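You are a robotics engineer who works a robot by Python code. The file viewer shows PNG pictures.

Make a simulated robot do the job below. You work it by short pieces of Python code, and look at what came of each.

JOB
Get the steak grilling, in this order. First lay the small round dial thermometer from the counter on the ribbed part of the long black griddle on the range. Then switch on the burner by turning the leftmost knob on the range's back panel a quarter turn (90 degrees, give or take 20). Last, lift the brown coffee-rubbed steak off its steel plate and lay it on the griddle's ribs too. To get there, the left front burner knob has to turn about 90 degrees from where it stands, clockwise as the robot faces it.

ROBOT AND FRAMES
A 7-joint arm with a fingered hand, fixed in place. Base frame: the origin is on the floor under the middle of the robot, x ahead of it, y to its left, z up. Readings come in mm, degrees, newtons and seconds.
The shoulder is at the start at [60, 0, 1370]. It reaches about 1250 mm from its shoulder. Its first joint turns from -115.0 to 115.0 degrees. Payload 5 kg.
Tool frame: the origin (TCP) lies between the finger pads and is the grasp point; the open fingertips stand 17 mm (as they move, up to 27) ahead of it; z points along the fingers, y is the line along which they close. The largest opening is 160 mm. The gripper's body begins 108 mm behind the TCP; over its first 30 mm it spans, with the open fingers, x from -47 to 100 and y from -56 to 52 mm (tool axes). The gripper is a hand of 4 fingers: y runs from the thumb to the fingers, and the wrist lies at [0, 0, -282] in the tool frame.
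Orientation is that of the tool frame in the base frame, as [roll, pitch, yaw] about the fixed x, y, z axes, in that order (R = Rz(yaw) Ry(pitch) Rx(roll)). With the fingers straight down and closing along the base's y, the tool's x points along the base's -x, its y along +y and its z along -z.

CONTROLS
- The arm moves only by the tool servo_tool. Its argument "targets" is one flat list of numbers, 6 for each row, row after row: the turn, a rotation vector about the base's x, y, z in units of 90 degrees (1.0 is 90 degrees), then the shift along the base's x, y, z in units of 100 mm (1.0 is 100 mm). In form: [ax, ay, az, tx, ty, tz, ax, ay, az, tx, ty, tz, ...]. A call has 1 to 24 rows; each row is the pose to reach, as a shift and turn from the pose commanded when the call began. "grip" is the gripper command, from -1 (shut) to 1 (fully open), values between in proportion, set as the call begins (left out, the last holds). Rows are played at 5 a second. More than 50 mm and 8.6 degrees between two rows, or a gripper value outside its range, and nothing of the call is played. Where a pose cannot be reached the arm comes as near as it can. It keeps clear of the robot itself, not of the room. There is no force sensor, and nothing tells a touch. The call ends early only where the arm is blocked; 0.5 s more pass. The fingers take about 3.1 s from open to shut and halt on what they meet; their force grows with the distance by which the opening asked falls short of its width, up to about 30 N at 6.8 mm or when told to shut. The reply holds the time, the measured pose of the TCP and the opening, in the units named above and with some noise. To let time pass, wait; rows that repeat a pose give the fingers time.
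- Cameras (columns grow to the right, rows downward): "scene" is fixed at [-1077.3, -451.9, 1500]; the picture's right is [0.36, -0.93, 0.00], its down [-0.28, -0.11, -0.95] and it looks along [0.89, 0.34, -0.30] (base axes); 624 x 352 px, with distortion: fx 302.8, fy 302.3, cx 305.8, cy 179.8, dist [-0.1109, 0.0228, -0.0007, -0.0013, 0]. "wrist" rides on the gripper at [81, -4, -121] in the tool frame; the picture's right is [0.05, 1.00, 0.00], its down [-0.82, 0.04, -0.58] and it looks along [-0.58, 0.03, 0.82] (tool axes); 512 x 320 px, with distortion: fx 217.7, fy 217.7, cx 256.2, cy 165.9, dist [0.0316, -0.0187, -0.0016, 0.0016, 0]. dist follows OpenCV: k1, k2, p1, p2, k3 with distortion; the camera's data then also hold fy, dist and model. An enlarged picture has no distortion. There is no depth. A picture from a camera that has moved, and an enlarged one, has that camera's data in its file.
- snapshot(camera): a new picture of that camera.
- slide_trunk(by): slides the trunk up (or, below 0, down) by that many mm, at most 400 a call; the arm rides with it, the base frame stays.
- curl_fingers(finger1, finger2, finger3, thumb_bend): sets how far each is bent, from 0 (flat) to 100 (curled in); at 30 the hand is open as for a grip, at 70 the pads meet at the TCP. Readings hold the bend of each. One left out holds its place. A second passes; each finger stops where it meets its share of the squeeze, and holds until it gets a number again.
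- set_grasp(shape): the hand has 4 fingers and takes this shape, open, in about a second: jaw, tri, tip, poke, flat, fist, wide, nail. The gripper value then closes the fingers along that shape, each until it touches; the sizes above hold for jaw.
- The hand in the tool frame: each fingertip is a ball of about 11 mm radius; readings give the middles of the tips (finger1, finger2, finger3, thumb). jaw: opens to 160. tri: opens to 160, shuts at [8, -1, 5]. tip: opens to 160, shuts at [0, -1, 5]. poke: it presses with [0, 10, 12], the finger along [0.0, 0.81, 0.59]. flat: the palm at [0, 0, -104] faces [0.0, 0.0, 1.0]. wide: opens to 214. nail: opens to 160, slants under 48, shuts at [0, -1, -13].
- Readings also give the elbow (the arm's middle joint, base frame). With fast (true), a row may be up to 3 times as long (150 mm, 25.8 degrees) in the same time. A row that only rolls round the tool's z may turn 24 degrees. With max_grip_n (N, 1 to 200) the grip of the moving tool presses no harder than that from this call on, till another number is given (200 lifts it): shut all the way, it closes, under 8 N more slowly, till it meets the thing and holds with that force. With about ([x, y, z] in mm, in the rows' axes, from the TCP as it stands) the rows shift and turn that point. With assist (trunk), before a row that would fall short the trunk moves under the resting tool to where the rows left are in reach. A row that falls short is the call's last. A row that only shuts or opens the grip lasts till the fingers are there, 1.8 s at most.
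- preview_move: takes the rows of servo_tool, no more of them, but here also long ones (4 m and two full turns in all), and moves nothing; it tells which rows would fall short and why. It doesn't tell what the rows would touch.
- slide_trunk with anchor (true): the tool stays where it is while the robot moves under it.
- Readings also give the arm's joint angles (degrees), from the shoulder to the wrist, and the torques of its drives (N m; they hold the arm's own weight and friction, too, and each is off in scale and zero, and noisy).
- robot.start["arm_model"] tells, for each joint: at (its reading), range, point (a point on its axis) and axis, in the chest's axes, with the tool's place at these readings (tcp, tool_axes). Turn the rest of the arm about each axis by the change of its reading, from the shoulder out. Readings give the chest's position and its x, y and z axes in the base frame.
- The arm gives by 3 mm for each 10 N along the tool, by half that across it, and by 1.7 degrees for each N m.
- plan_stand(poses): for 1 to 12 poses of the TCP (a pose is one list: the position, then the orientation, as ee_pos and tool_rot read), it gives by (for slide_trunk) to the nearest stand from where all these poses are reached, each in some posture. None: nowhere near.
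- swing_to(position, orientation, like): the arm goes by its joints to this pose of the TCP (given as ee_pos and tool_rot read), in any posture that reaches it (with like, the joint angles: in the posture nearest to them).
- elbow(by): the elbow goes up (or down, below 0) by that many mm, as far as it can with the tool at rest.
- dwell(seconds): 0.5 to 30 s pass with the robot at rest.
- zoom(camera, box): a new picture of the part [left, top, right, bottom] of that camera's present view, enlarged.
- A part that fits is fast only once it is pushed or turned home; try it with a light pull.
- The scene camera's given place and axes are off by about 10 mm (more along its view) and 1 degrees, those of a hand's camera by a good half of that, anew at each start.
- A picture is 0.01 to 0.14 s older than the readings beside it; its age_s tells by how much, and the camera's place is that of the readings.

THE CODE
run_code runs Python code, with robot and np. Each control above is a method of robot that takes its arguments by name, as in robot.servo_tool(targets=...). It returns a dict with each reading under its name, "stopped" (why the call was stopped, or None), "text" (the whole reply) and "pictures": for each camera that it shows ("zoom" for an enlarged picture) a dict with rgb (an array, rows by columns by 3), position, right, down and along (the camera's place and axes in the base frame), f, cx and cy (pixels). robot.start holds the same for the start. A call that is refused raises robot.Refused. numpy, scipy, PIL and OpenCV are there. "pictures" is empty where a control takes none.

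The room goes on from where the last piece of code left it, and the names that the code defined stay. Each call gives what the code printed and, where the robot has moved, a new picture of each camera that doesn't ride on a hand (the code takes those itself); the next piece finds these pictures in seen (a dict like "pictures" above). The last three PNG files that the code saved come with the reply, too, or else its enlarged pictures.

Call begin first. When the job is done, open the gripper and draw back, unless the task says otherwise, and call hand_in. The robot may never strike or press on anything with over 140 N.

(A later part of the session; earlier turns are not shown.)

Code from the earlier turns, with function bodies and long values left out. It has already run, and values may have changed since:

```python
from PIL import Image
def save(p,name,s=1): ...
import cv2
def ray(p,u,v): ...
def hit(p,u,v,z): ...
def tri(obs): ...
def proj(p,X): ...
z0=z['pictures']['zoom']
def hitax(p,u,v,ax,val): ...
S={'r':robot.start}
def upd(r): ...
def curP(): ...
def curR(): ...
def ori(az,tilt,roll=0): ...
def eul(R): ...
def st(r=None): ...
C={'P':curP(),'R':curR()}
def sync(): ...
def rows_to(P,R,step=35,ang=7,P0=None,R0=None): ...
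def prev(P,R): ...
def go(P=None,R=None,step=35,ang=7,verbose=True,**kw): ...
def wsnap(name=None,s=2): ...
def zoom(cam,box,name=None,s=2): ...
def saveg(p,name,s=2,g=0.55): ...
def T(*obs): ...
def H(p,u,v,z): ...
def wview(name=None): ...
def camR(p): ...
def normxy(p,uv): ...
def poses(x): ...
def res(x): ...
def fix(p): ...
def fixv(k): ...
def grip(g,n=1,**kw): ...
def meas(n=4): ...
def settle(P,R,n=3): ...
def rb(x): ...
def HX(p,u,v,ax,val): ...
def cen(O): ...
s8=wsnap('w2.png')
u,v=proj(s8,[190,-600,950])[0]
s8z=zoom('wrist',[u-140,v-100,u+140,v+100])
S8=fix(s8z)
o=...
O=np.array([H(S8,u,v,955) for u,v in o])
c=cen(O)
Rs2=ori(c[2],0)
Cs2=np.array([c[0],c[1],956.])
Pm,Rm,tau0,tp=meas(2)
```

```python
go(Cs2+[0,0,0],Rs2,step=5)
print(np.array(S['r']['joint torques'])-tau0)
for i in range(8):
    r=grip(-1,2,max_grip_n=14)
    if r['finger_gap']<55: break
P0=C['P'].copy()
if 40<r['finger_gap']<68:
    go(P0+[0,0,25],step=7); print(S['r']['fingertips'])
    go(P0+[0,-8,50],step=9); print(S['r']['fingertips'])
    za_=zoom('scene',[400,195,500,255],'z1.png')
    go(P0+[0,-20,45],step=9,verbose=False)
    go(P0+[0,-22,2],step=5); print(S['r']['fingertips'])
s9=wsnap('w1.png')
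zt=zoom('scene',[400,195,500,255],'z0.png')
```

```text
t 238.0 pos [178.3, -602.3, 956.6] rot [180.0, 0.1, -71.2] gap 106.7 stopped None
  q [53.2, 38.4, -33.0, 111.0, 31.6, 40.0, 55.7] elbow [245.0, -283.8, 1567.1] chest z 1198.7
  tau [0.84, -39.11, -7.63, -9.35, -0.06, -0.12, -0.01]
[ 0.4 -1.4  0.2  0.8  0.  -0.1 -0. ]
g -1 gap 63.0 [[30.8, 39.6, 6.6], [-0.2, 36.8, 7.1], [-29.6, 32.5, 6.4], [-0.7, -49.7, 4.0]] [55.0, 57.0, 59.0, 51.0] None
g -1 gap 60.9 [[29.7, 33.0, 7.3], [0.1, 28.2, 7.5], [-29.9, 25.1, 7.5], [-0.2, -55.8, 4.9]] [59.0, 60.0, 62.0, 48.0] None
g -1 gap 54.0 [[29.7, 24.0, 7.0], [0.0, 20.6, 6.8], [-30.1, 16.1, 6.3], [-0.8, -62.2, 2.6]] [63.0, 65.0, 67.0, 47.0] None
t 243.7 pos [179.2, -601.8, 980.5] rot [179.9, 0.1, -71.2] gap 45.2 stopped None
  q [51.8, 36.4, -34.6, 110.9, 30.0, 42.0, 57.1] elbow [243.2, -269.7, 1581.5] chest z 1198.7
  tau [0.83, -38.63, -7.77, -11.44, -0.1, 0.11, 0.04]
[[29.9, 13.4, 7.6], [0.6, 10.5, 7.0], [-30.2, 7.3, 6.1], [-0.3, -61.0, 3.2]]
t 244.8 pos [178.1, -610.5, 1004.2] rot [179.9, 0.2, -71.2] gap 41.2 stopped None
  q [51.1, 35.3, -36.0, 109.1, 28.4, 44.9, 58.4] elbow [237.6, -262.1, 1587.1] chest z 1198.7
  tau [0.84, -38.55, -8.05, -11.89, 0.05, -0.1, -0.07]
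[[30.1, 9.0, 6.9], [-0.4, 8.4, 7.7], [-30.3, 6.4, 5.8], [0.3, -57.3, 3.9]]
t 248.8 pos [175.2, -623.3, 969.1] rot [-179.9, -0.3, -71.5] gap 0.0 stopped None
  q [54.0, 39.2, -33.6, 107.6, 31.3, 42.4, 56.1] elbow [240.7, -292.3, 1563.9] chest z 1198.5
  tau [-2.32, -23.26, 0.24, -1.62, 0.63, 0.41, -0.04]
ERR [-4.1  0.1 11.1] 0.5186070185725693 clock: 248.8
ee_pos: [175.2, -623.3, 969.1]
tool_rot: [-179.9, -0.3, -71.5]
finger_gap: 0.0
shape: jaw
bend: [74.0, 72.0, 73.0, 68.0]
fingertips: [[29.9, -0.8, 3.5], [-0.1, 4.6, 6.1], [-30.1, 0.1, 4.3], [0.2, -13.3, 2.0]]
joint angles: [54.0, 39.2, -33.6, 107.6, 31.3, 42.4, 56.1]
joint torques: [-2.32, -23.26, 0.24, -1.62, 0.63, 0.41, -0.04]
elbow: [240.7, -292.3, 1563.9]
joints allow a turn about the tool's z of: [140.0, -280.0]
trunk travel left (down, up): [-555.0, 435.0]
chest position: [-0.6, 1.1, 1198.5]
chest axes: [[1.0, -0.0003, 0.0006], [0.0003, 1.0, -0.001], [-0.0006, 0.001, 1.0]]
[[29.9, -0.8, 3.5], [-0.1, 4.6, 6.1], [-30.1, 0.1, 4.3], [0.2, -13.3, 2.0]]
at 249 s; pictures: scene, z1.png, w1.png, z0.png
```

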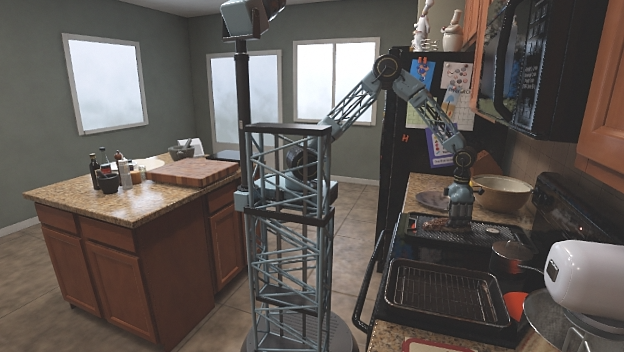

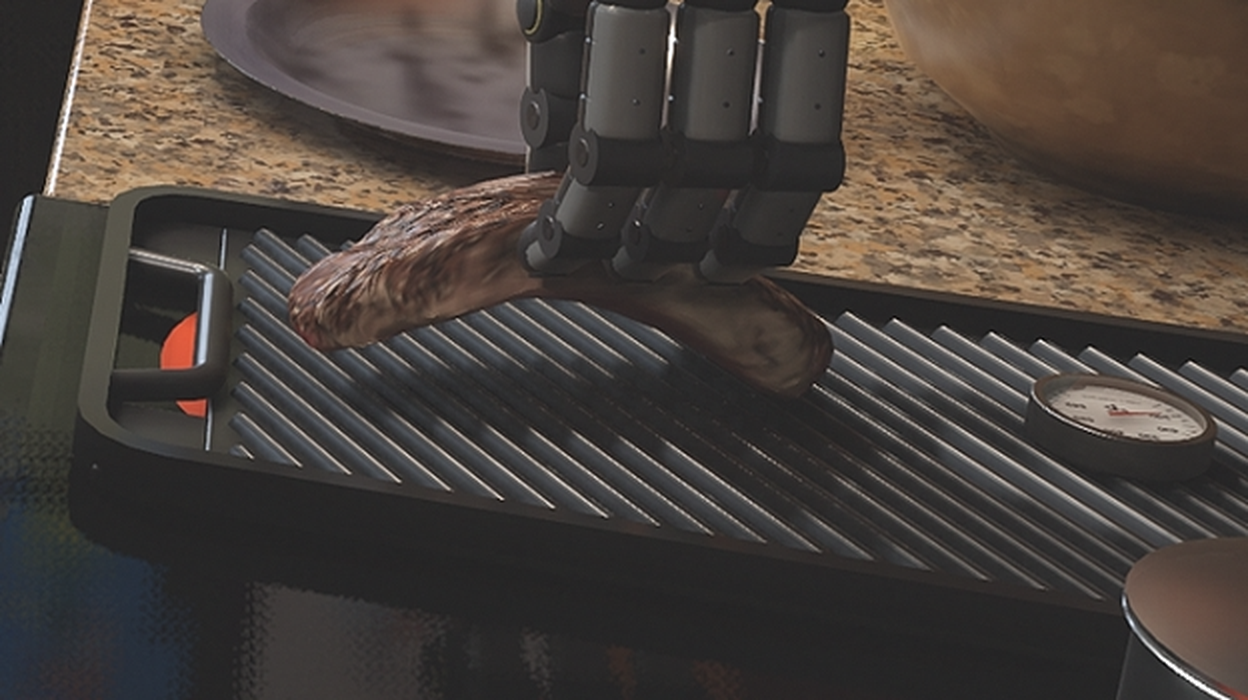

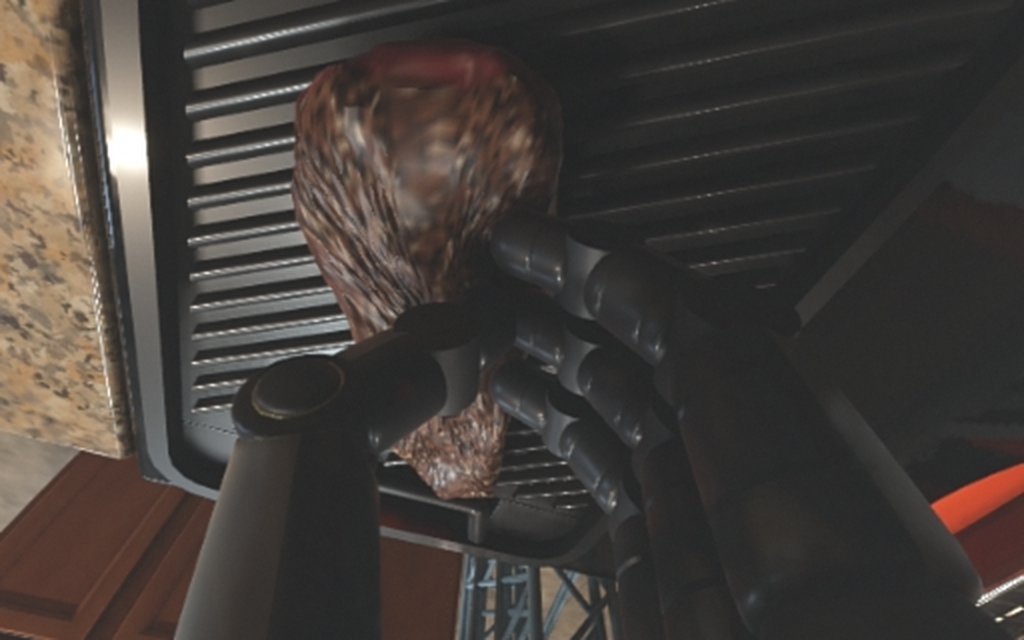

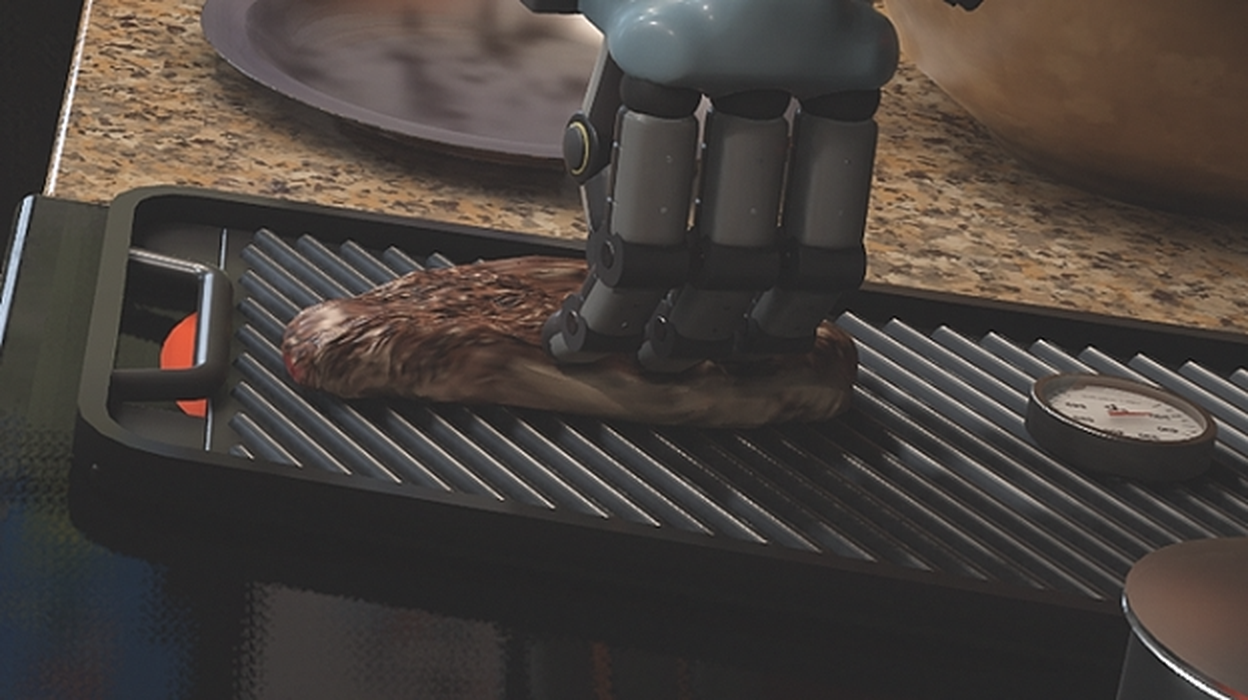

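```python
go(C['P']+[0,0,70],step=10)
grip(1,3)
go([200,-630,1080],ori(-80,30),step=20)
robot.dwell(seconds=1)
s8=wsnap('w2.png'); u,v=proj(s8,[200,-620,950])[0]; s8z=zoom('wrist',[u-140,v-100,u+140,v+100]); saveg(s8z,'s1.png',2,0.75)
zt=zoom('scene',[400,205,500,255],'z0.png')
```

```text
t 250.6 pos [178.5, -626.1, 1027.5] rot [179.9, 0.2, -71.3] gap 0.0 stopped None
  q [51.2, 35.0, -37.0, 106.2, 27.5, 48.2, 59.2] elbow [238.4, -260.8, 1587.4] chest z 1199.0
  tau [0.95, -36.74, -7.82, -11.75, -0.07, 0.05, 0.03]
g 1 gap 159.8 [[29.6, 90.6, 6.0], [0.2, 89.8, 7.5], [-30.4, 91.2, 5.8], [0.2, -92.7, 4.9]] [30.0, 30.0, 30.0, 27.0] None
t 253.5 pos [200.1, -631.0, 1077.9] rot [179.8, -29.6, -80.0] gap 159.5 stopped None
  q [52.0, 19.6, -28.6, 124.9, 43.8, 10.7, 52.1] elbow [168.6, -172.9, 1657.2] chest z 1199.0
  tau [0.05, -29.53, -4.05, -12.01, 0.0, -0.82, 0.0]
at 254 s; pictures: scene, w2.png, s1.png, z0.png
```

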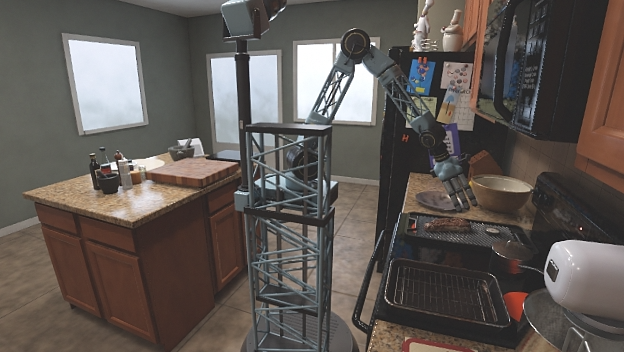

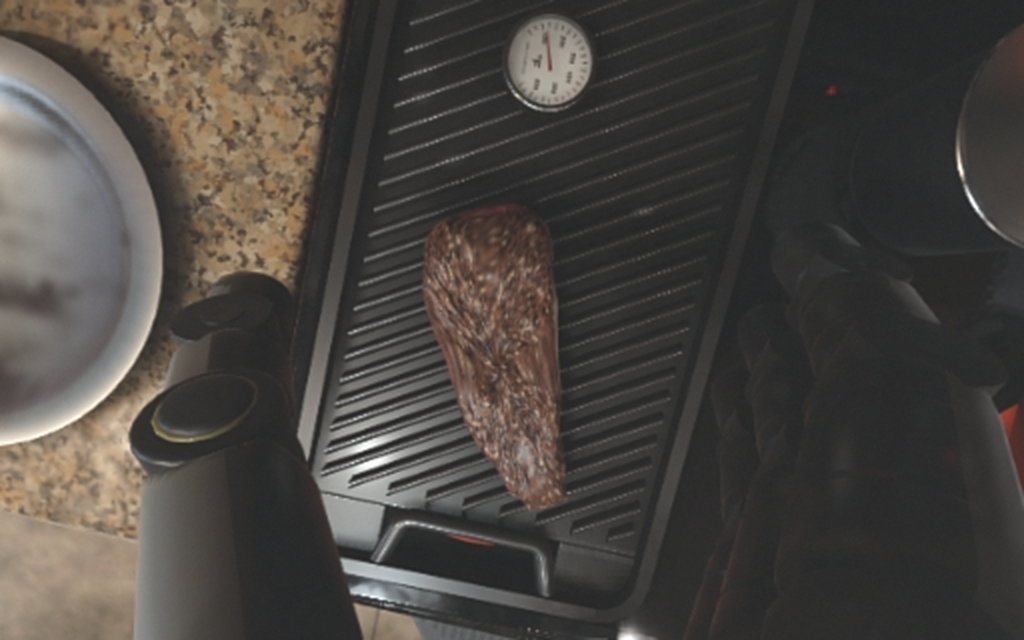

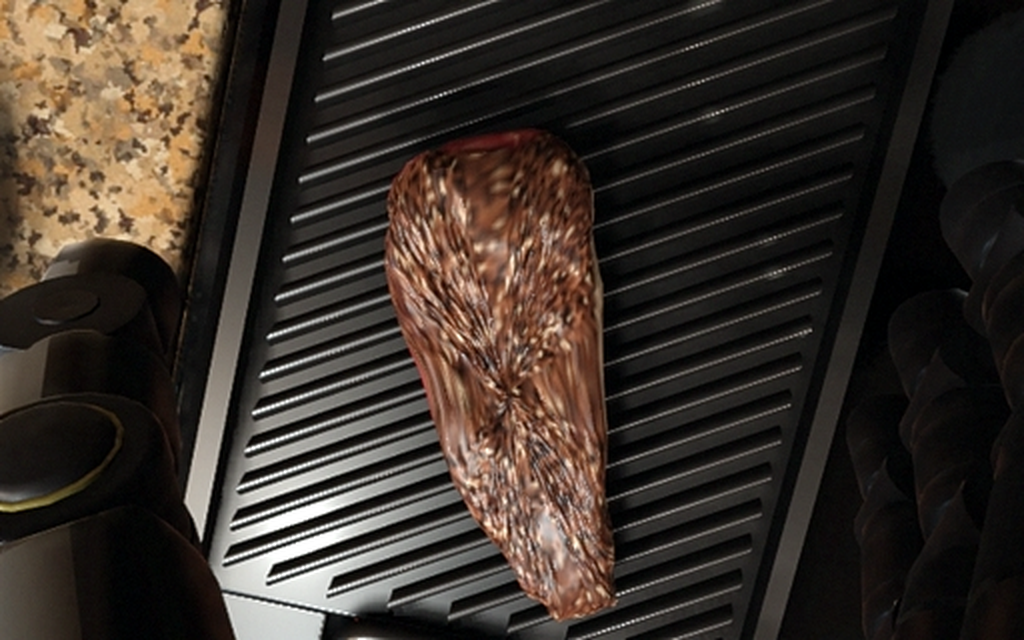

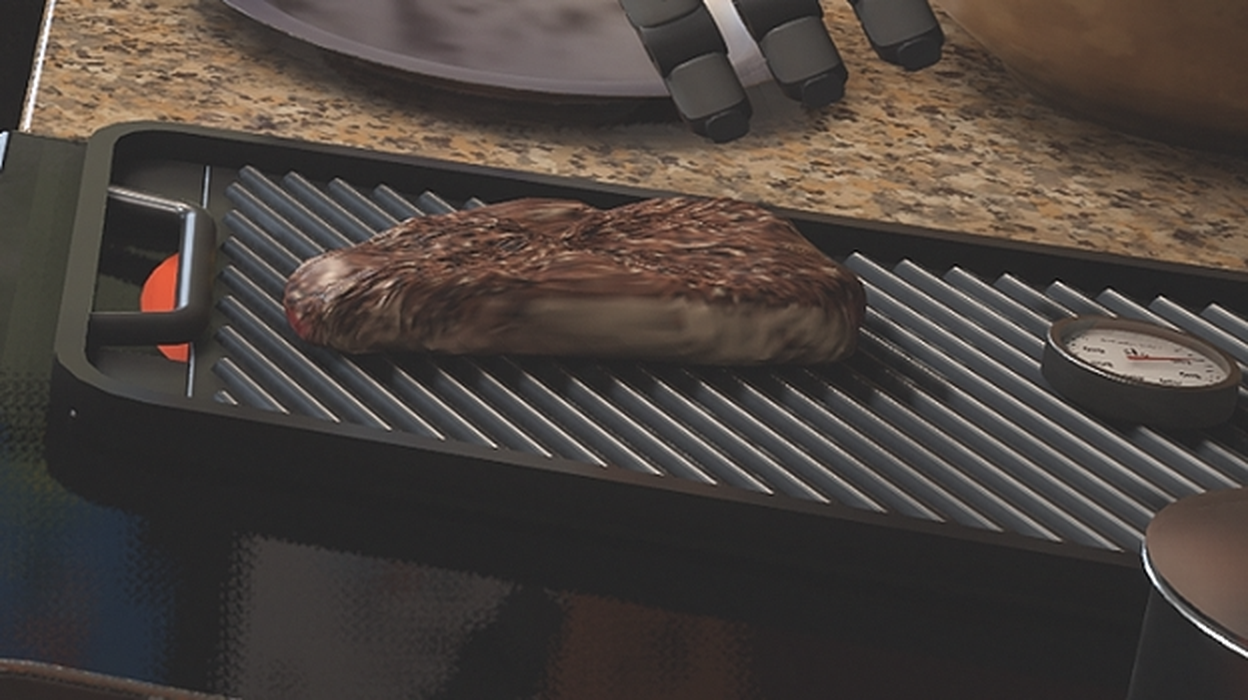

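```python
go([260,-520,1180],ori(-75,45),step=30)
go([520,-280,1250],ori(-40,25),step=35)
robot.dwell(seconds=3)
zf=zoom('scene',[380,150,624,300],'z0.png')
zk=zoom('scene',[515,175,575,211]); saveg(zk,'z1.png')
a=z0['rgb'].astype(float); b=zf['rgb'].astype(float); b*=a.mean()/b.mean()
Image.fromarray(np.clip(np.abs(cv2.GaussianBlur(a-b,(0,0),1))*4,0,255).astype(np.uint8)).resize((1248,700)).save('d.png')
st()
```

```text
t 256.8 pos [258.3, -520.3, 1178.4] rot [179.6, -44.9, -74.9] gap 159.5 stopped None
  q [10.0, -3.4, -54.2, 141.3, 68.6, -10.7, 27.5] elbow [49.5, -35.4, 1700.3] chest z 1198.9
  tau [0.53, -8.13, -0.02, -13.4, -0.39, -0.84, -0.02]
t 259.6 pos [522.6, -279.0, 1252.1] rot [179.9, -25.1, -40.1] gap 159.5 stopped None
  q [-28.3, -8.0, -52.4, 124.8, 158.8, -37.5, -60.8] elbow [38.9, -51.0, 1697.2] chest z 1199.5
  tau [0.6, -7.37, 1.2, -14.95, -0.36, 0.77, 0.01]
t 259.6 pos [522.6, -279.0, 1252.1] rot [179.9, -25.1, -40.1] gap 159.5 stopped None
  q [-28.3, -8.0, -52.4, 124.8, 158.8, -37.5, -60.8] elbow [38.9, -51.0, 1697.2] chest z 1199.5
  tau [0.6, -7.37, 1.2, -14.95, -0.36, 0.77, 0.01]
at 263 s; pictures: scene, z0.png, z1.png, d.png
```

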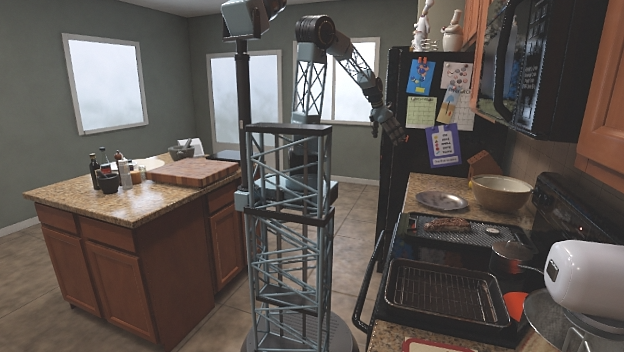

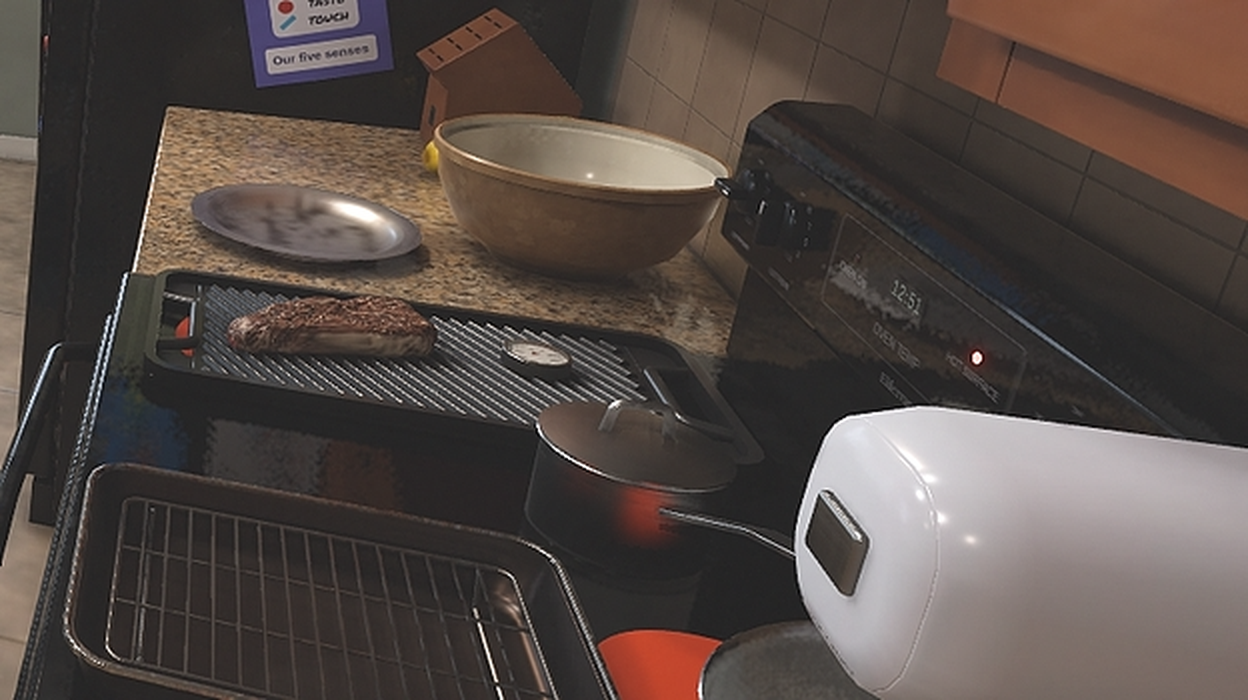

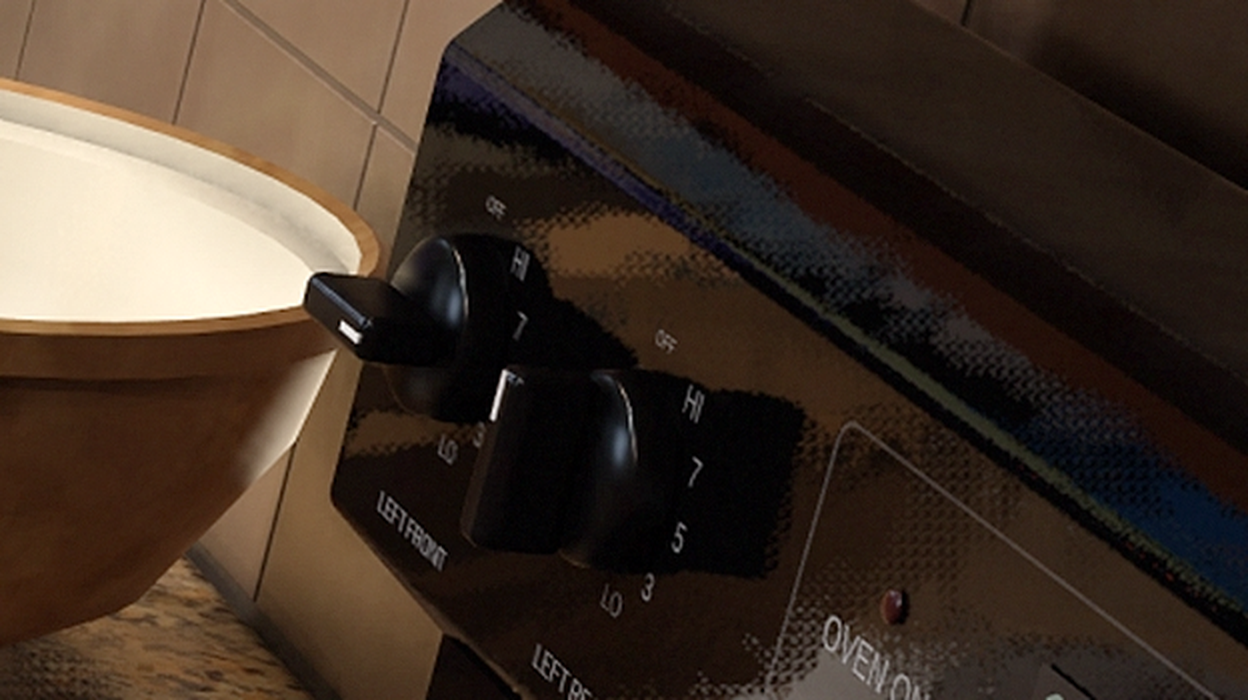

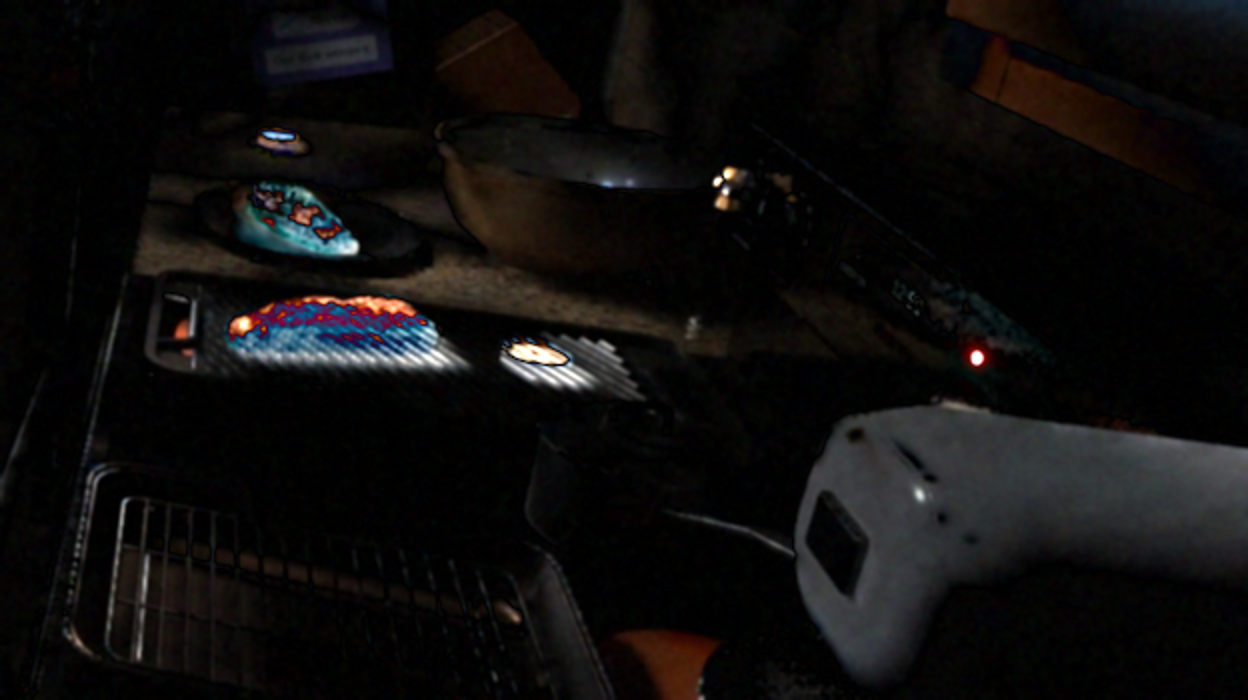

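Request:
hand_in()

```text
Handed in.
```

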